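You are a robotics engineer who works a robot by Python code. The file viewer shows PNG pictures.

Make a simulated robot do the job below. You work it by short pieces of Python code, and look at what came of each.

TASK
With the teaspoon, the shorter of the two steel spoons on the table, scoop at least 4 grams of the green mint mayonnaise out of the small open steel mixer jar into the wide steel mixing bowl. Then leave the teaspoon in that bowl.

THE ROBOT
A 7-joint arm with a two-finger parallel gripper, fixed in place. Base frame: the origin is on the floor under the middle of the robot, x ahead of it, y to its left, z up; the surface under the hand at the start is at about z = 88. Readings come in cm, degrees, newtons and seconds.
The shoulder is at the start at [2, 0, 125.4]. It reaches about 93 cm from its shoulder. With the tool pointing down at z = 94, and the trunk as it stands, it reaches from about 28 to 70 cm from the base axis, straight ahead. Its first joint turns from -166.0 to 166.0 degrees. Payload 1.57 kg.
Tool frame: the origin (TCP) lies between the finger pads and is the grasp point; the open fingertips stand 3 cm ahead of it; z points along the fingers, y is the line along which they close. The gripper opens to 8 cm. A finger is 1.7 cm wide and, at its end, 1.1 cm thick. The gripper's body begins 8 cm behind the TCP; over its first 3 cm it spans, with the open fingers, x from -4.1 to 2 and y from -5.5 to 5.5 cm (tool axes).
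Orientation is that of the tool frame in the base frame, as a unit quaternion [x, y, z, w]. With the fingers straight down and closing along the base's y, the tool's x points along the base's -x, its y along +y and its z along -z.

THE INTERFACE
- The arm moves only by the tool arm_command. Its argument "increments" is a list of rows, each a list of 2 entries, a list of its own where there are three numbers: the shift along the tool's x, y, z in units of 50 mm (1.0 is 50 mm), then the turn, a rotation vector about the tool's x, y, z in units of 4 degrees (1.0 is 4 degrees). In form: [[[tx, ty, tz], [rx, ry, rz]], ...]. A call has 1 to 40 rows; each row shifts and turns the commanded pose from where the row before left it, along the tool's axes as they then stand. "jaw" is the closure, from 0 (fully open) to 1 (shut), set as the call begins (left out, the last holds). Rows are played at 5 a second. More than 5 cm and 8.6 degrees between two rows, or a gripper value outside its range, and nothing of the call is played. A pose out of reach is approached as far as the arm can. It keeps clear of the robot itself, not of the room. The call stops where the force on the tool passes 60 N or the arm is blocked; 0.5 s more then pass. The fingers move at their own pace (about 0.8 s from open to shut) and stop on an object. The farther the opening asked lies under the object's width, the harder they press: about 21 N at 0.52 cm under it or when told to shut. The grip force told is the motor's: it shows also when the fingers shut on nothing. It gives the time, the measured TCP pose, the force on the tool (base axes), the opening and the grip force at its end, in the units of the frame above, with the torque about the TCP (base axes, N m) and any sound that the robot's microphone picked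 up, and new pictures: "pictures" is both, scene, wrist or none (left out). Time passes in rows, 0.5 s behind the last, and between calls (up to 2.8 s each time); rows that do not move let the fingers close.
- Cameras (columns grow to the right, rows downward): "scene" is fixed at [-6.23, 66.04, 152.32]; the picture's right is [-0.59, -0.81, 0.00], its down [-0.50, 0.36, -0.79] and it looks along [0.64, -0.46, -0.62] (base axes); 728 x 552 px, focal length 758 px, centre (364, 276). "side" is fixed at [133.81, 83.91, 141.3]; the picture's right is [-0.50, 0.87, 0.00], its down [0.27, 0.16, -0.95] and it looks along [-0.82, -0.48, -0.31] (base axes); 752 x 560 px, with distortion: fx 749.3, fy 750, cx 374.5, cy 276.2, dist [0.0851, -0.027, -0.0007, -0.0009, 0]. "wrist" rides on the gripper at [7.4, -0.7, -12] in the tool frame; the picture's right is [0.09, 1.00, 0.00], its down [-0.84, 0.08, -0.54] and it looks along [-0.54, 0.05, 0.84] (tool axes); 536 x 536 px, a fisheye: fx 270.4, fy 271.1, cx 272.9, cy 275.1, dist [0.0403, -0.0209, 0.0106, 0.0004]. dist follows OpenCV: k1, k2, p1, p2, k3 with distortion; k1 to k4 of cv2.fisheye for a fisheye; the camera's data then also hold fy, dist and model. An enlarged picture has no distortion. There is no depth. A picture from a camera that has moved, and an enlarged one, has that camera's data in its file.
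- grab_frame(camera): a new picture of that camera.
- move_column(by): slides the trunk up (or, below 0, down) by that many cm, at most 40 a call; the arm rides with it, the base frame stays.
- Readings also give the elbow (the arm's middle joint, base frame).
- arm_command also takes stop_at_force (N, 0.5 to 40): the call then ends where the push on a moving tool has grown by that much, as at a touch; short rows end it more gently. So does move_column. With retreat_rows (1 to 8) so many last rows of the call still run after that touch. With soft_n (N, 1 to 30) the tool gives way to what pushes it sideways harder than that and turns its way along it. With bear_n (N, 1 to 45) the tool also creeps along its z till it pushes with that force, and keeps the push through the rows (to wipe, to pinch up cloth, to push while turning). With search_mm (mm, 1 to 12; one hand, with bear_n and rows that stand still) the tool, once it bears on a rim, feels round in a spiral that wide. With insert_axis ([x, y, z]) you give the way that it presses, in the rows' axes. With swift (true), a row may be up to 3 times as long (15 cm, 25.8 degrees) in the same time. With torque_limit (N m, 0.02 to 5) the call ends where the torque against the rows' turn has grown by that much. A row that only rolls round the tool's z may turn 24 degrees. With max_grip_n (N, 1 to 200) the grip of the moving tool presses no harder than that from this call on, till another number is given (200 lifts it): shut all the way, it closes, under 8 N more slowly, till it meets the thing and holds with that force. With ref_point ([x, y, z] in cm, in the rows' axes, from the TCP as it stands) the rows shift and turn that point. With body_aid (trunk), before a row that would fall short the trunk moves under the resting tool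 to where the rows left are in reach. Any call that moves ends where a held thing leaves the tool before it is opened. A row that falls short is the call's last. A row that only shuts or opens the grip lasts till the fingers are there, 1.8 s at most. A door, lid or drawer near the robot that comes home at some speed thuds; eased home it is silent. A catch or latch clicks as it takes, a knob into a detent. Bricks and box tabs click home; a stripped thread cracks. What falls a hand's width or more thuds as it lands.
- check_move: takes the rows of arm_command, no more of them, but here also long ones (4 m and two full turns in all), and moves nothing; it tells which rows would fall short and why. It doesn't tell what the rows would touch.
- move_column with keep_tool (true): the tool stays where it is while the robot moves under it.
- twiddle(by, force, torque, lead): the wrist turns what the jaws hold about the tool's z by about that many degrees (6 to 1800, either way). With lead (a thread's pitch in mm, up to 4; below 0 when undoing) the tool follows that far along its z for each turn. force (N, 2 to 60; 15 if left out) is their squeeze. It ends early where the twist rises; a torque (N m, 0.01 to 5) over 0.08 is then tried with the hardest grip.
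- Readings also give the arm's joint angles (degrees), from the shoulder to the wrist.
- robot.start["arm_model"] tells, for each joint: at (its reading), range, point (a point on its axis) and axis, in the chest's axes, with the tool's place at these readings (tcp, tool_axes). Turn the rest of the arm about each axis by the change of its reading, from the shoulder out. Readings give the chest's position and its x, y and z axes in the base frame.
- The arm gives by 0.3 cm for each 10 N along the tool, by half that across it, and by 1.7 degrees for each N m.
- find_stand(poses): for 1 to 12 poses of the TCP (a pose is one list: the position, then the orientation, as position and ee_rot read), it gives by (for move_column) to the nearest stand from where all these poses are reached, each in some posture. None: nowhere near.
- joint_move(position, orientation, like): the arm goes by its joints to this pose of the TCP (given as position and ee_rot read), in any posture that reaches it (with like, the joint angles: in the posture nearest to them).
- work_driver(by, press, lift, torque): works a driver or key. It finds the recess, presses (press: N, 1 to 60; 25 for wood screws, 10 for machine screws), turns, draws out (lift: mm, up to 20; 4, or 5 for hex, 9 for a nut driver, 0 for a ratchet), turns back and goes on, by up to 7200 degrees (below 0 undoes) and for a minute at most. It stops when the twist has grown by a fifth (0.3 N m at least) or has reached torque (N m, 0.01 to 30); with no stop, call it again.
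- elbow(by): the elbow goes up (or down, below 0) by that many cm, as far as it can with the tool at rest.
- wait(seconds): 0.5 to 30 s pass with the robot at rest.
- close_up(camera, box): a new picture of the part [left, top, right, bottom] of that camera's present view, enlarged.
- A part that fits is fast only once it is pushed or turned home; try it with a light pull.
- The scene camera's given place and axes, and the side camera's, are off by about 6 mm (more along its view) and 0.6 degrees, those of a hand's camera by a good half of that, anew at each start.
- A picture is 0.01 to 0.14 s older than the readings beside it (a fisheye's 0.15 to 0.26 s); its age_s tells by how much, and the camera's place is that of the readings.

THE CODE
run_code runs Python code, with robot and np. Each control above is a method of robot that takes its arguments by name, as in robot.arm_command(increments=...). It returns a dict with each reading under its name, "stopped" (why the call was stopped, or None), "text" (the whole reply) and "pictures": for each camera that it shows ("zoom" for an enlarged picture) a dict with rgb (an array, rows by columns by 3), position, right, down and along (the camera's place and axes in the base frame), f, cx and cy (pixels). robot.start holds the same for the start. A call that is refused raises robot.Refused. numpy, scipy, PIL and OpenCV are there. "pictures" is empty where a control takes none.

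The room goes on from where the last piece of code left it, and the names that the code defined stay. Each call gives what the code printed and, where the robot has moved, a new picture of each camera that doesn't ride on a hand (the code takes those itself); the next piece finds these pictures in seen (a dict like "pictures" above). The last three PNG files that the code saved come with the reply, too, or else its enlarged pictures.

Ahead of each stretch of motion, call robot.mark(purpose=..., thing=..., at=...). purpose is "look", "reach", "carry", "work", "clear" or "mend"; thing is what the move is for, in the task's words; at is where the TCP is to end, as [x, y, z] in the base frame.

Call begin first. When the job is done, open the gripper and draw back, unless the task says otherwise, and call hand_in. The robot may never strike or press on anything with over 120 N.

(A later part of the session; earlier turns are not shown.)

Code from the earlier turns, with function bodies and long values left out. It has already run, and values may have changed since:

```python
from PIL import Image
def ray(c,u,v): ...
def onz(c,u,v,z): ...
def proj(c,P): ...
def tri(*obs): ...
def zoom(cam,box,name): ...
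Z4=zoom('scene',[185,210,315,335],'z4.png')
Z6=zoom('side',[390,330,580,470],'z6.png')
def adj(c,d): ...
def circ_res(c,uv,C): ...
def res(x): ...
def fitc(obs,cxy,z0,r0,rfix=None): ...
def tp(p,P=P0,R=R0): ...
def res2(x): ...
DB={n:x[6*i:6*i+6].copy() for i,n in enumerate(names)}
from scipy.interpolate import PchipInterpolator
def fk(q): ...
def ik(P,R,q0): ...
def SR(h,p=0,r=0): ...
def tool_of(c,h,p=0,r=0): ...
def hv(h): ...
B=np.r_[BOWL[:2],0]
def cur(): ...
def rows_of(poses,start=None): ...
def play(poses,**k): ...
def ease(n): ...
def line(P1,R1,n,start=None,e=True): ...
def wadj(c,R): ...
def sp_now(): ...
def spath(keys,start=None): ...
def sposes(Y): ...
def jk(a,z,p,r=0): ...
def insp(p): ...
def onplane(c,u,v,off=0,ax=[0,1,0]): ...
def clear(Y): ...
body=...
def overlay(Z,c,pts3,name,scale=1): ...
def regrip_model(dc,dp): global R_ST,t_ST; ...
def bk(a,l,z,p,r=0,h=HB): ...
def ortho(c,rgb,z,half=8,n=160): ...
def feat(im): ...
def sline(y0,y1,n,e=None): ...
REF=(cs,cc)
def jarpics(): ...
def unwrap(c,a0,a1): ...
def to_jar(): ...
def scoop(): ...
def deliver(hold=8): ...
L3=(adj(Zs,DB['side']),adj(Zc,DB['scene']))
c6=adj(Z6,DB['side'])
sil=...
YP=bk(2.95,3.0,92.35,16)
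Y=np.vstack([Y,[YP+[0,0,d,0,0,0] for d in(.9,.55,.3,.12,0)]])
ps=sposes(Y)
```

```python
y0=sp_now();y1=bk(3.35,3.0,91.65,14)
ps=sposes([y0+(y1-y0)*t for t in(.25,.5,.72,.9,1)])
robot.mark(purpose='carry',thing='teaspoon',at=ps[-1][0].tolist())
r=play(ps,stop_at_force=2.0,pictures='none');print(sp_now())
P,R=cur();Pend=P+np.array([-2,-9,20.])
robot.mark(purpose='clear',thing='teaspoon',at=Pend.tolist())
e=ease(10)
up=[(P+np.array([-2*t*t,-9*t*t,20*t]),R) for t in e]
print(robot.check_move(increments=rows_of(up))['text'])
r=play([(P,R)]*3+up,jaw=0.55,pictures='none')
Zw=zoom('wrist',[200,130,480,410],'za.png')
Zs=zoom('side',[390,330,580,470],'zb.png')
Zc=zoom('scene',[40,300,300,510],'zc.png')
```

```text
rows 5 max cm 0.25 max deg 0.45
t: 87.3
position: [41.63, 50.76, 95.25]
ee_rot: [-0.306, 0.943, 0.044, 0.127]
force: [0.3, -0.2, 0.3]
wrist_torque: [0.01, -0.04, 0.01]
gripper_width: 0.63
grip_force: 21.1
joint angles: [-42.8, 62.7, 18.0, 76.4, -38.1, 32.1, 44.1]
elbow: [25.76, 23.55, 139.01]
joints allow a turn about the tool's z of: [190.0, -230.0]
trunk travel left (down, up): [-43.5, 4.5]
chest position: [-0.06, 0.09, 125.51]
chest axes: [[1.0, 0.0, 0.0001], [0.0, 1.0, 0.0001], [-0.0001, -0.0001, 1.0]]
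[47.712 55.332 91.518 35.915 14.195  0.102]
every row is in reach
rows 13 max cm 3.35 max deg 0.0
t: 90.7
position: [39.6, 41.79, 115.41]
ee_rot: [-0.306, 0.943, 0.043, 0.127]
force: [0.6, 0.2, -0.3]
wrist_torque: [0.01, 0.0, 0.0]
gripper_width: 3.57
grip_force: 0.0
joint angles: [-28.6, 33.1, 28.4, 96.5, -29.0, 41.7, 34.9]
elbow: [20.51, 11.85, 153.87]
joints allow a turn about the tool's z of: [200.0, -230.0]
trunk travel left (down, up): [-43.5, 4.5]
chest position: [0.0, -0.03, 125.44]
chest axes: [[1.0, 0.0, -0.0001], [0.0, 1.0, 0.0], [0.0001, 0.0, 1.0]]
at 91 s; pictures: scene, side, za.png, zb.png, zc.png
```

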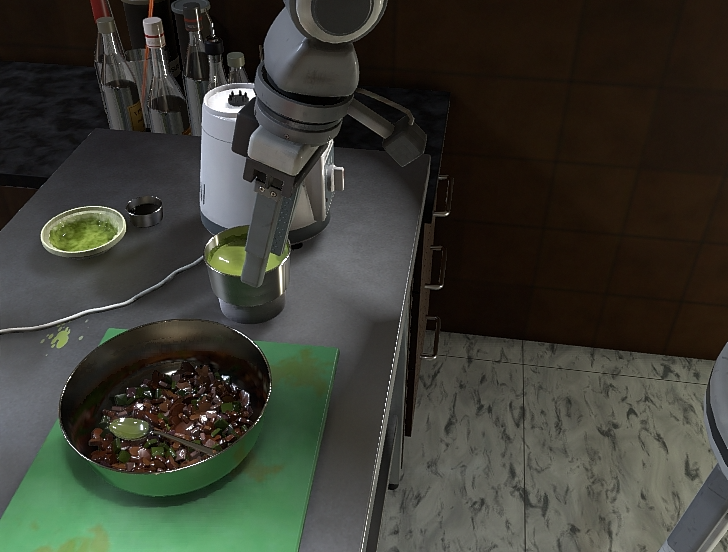

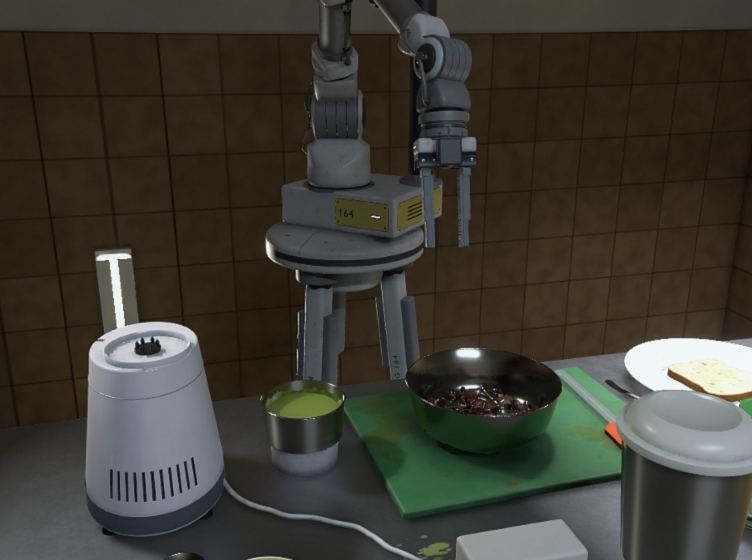

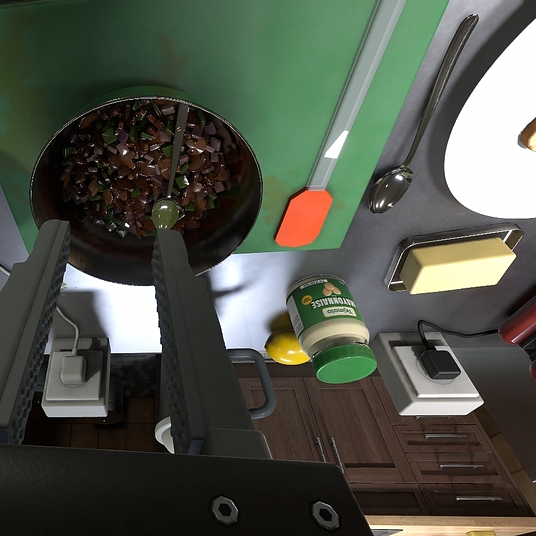

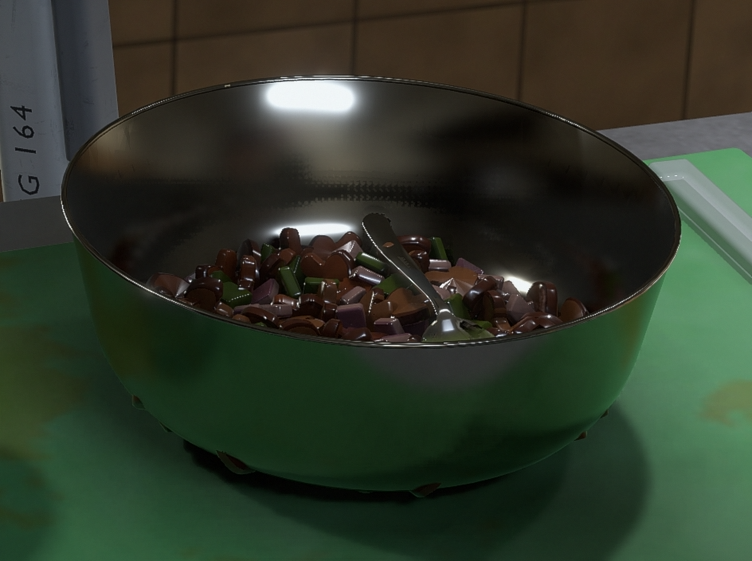

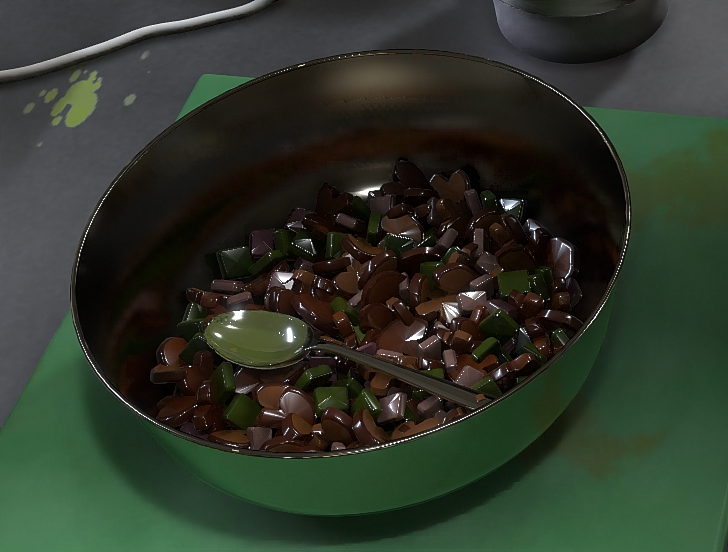

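```python
zoom('wrist',[170,160,370,330],'za.png');zoom('side',[240,335,580,530],'zb.png');zoom('scene',[30,210,370,510],'zc.png');print('ok')
```

```text
ok
at 94 s; pictures: za.png, zb.png, zc.png
```

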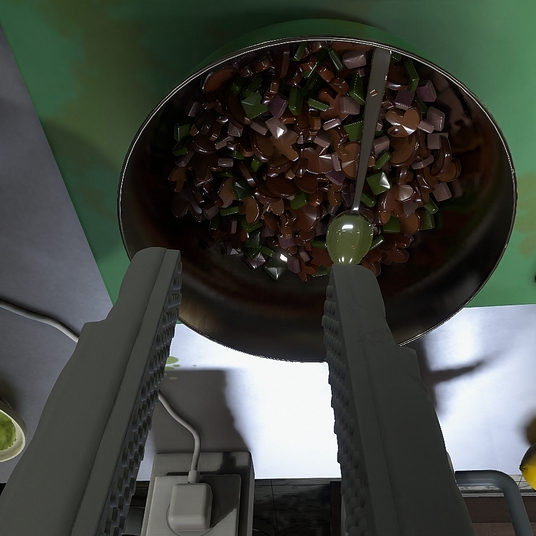

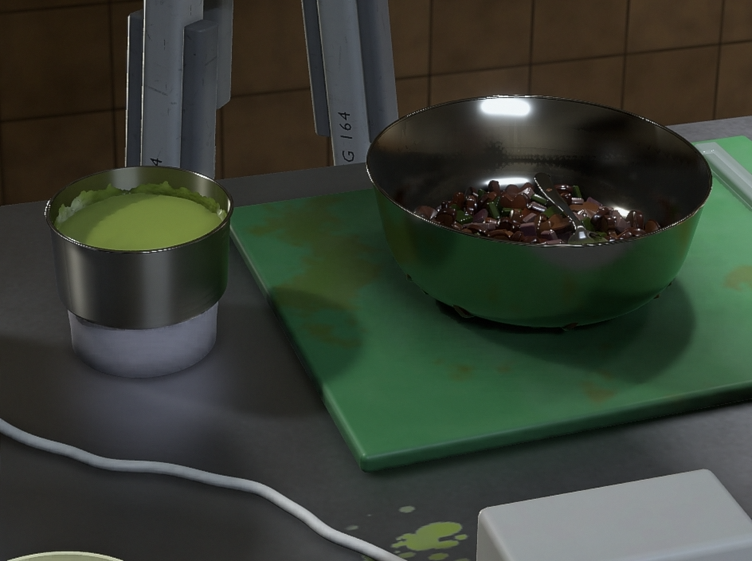

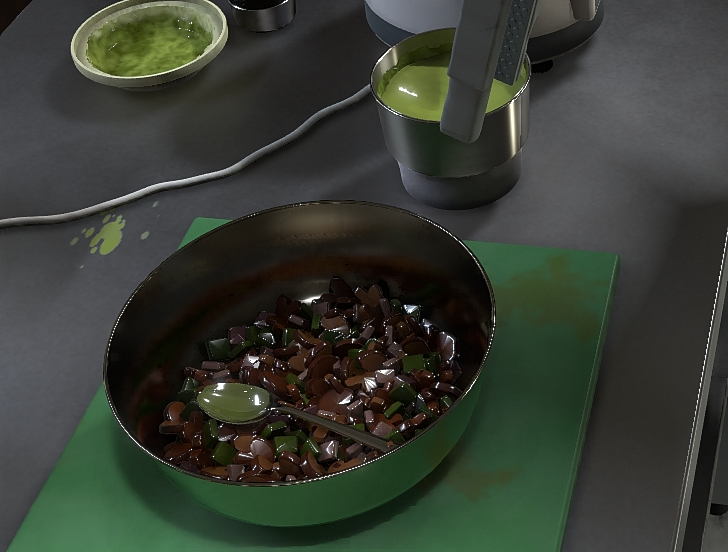

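Request:
hand_in()

```text
Handed in.
```

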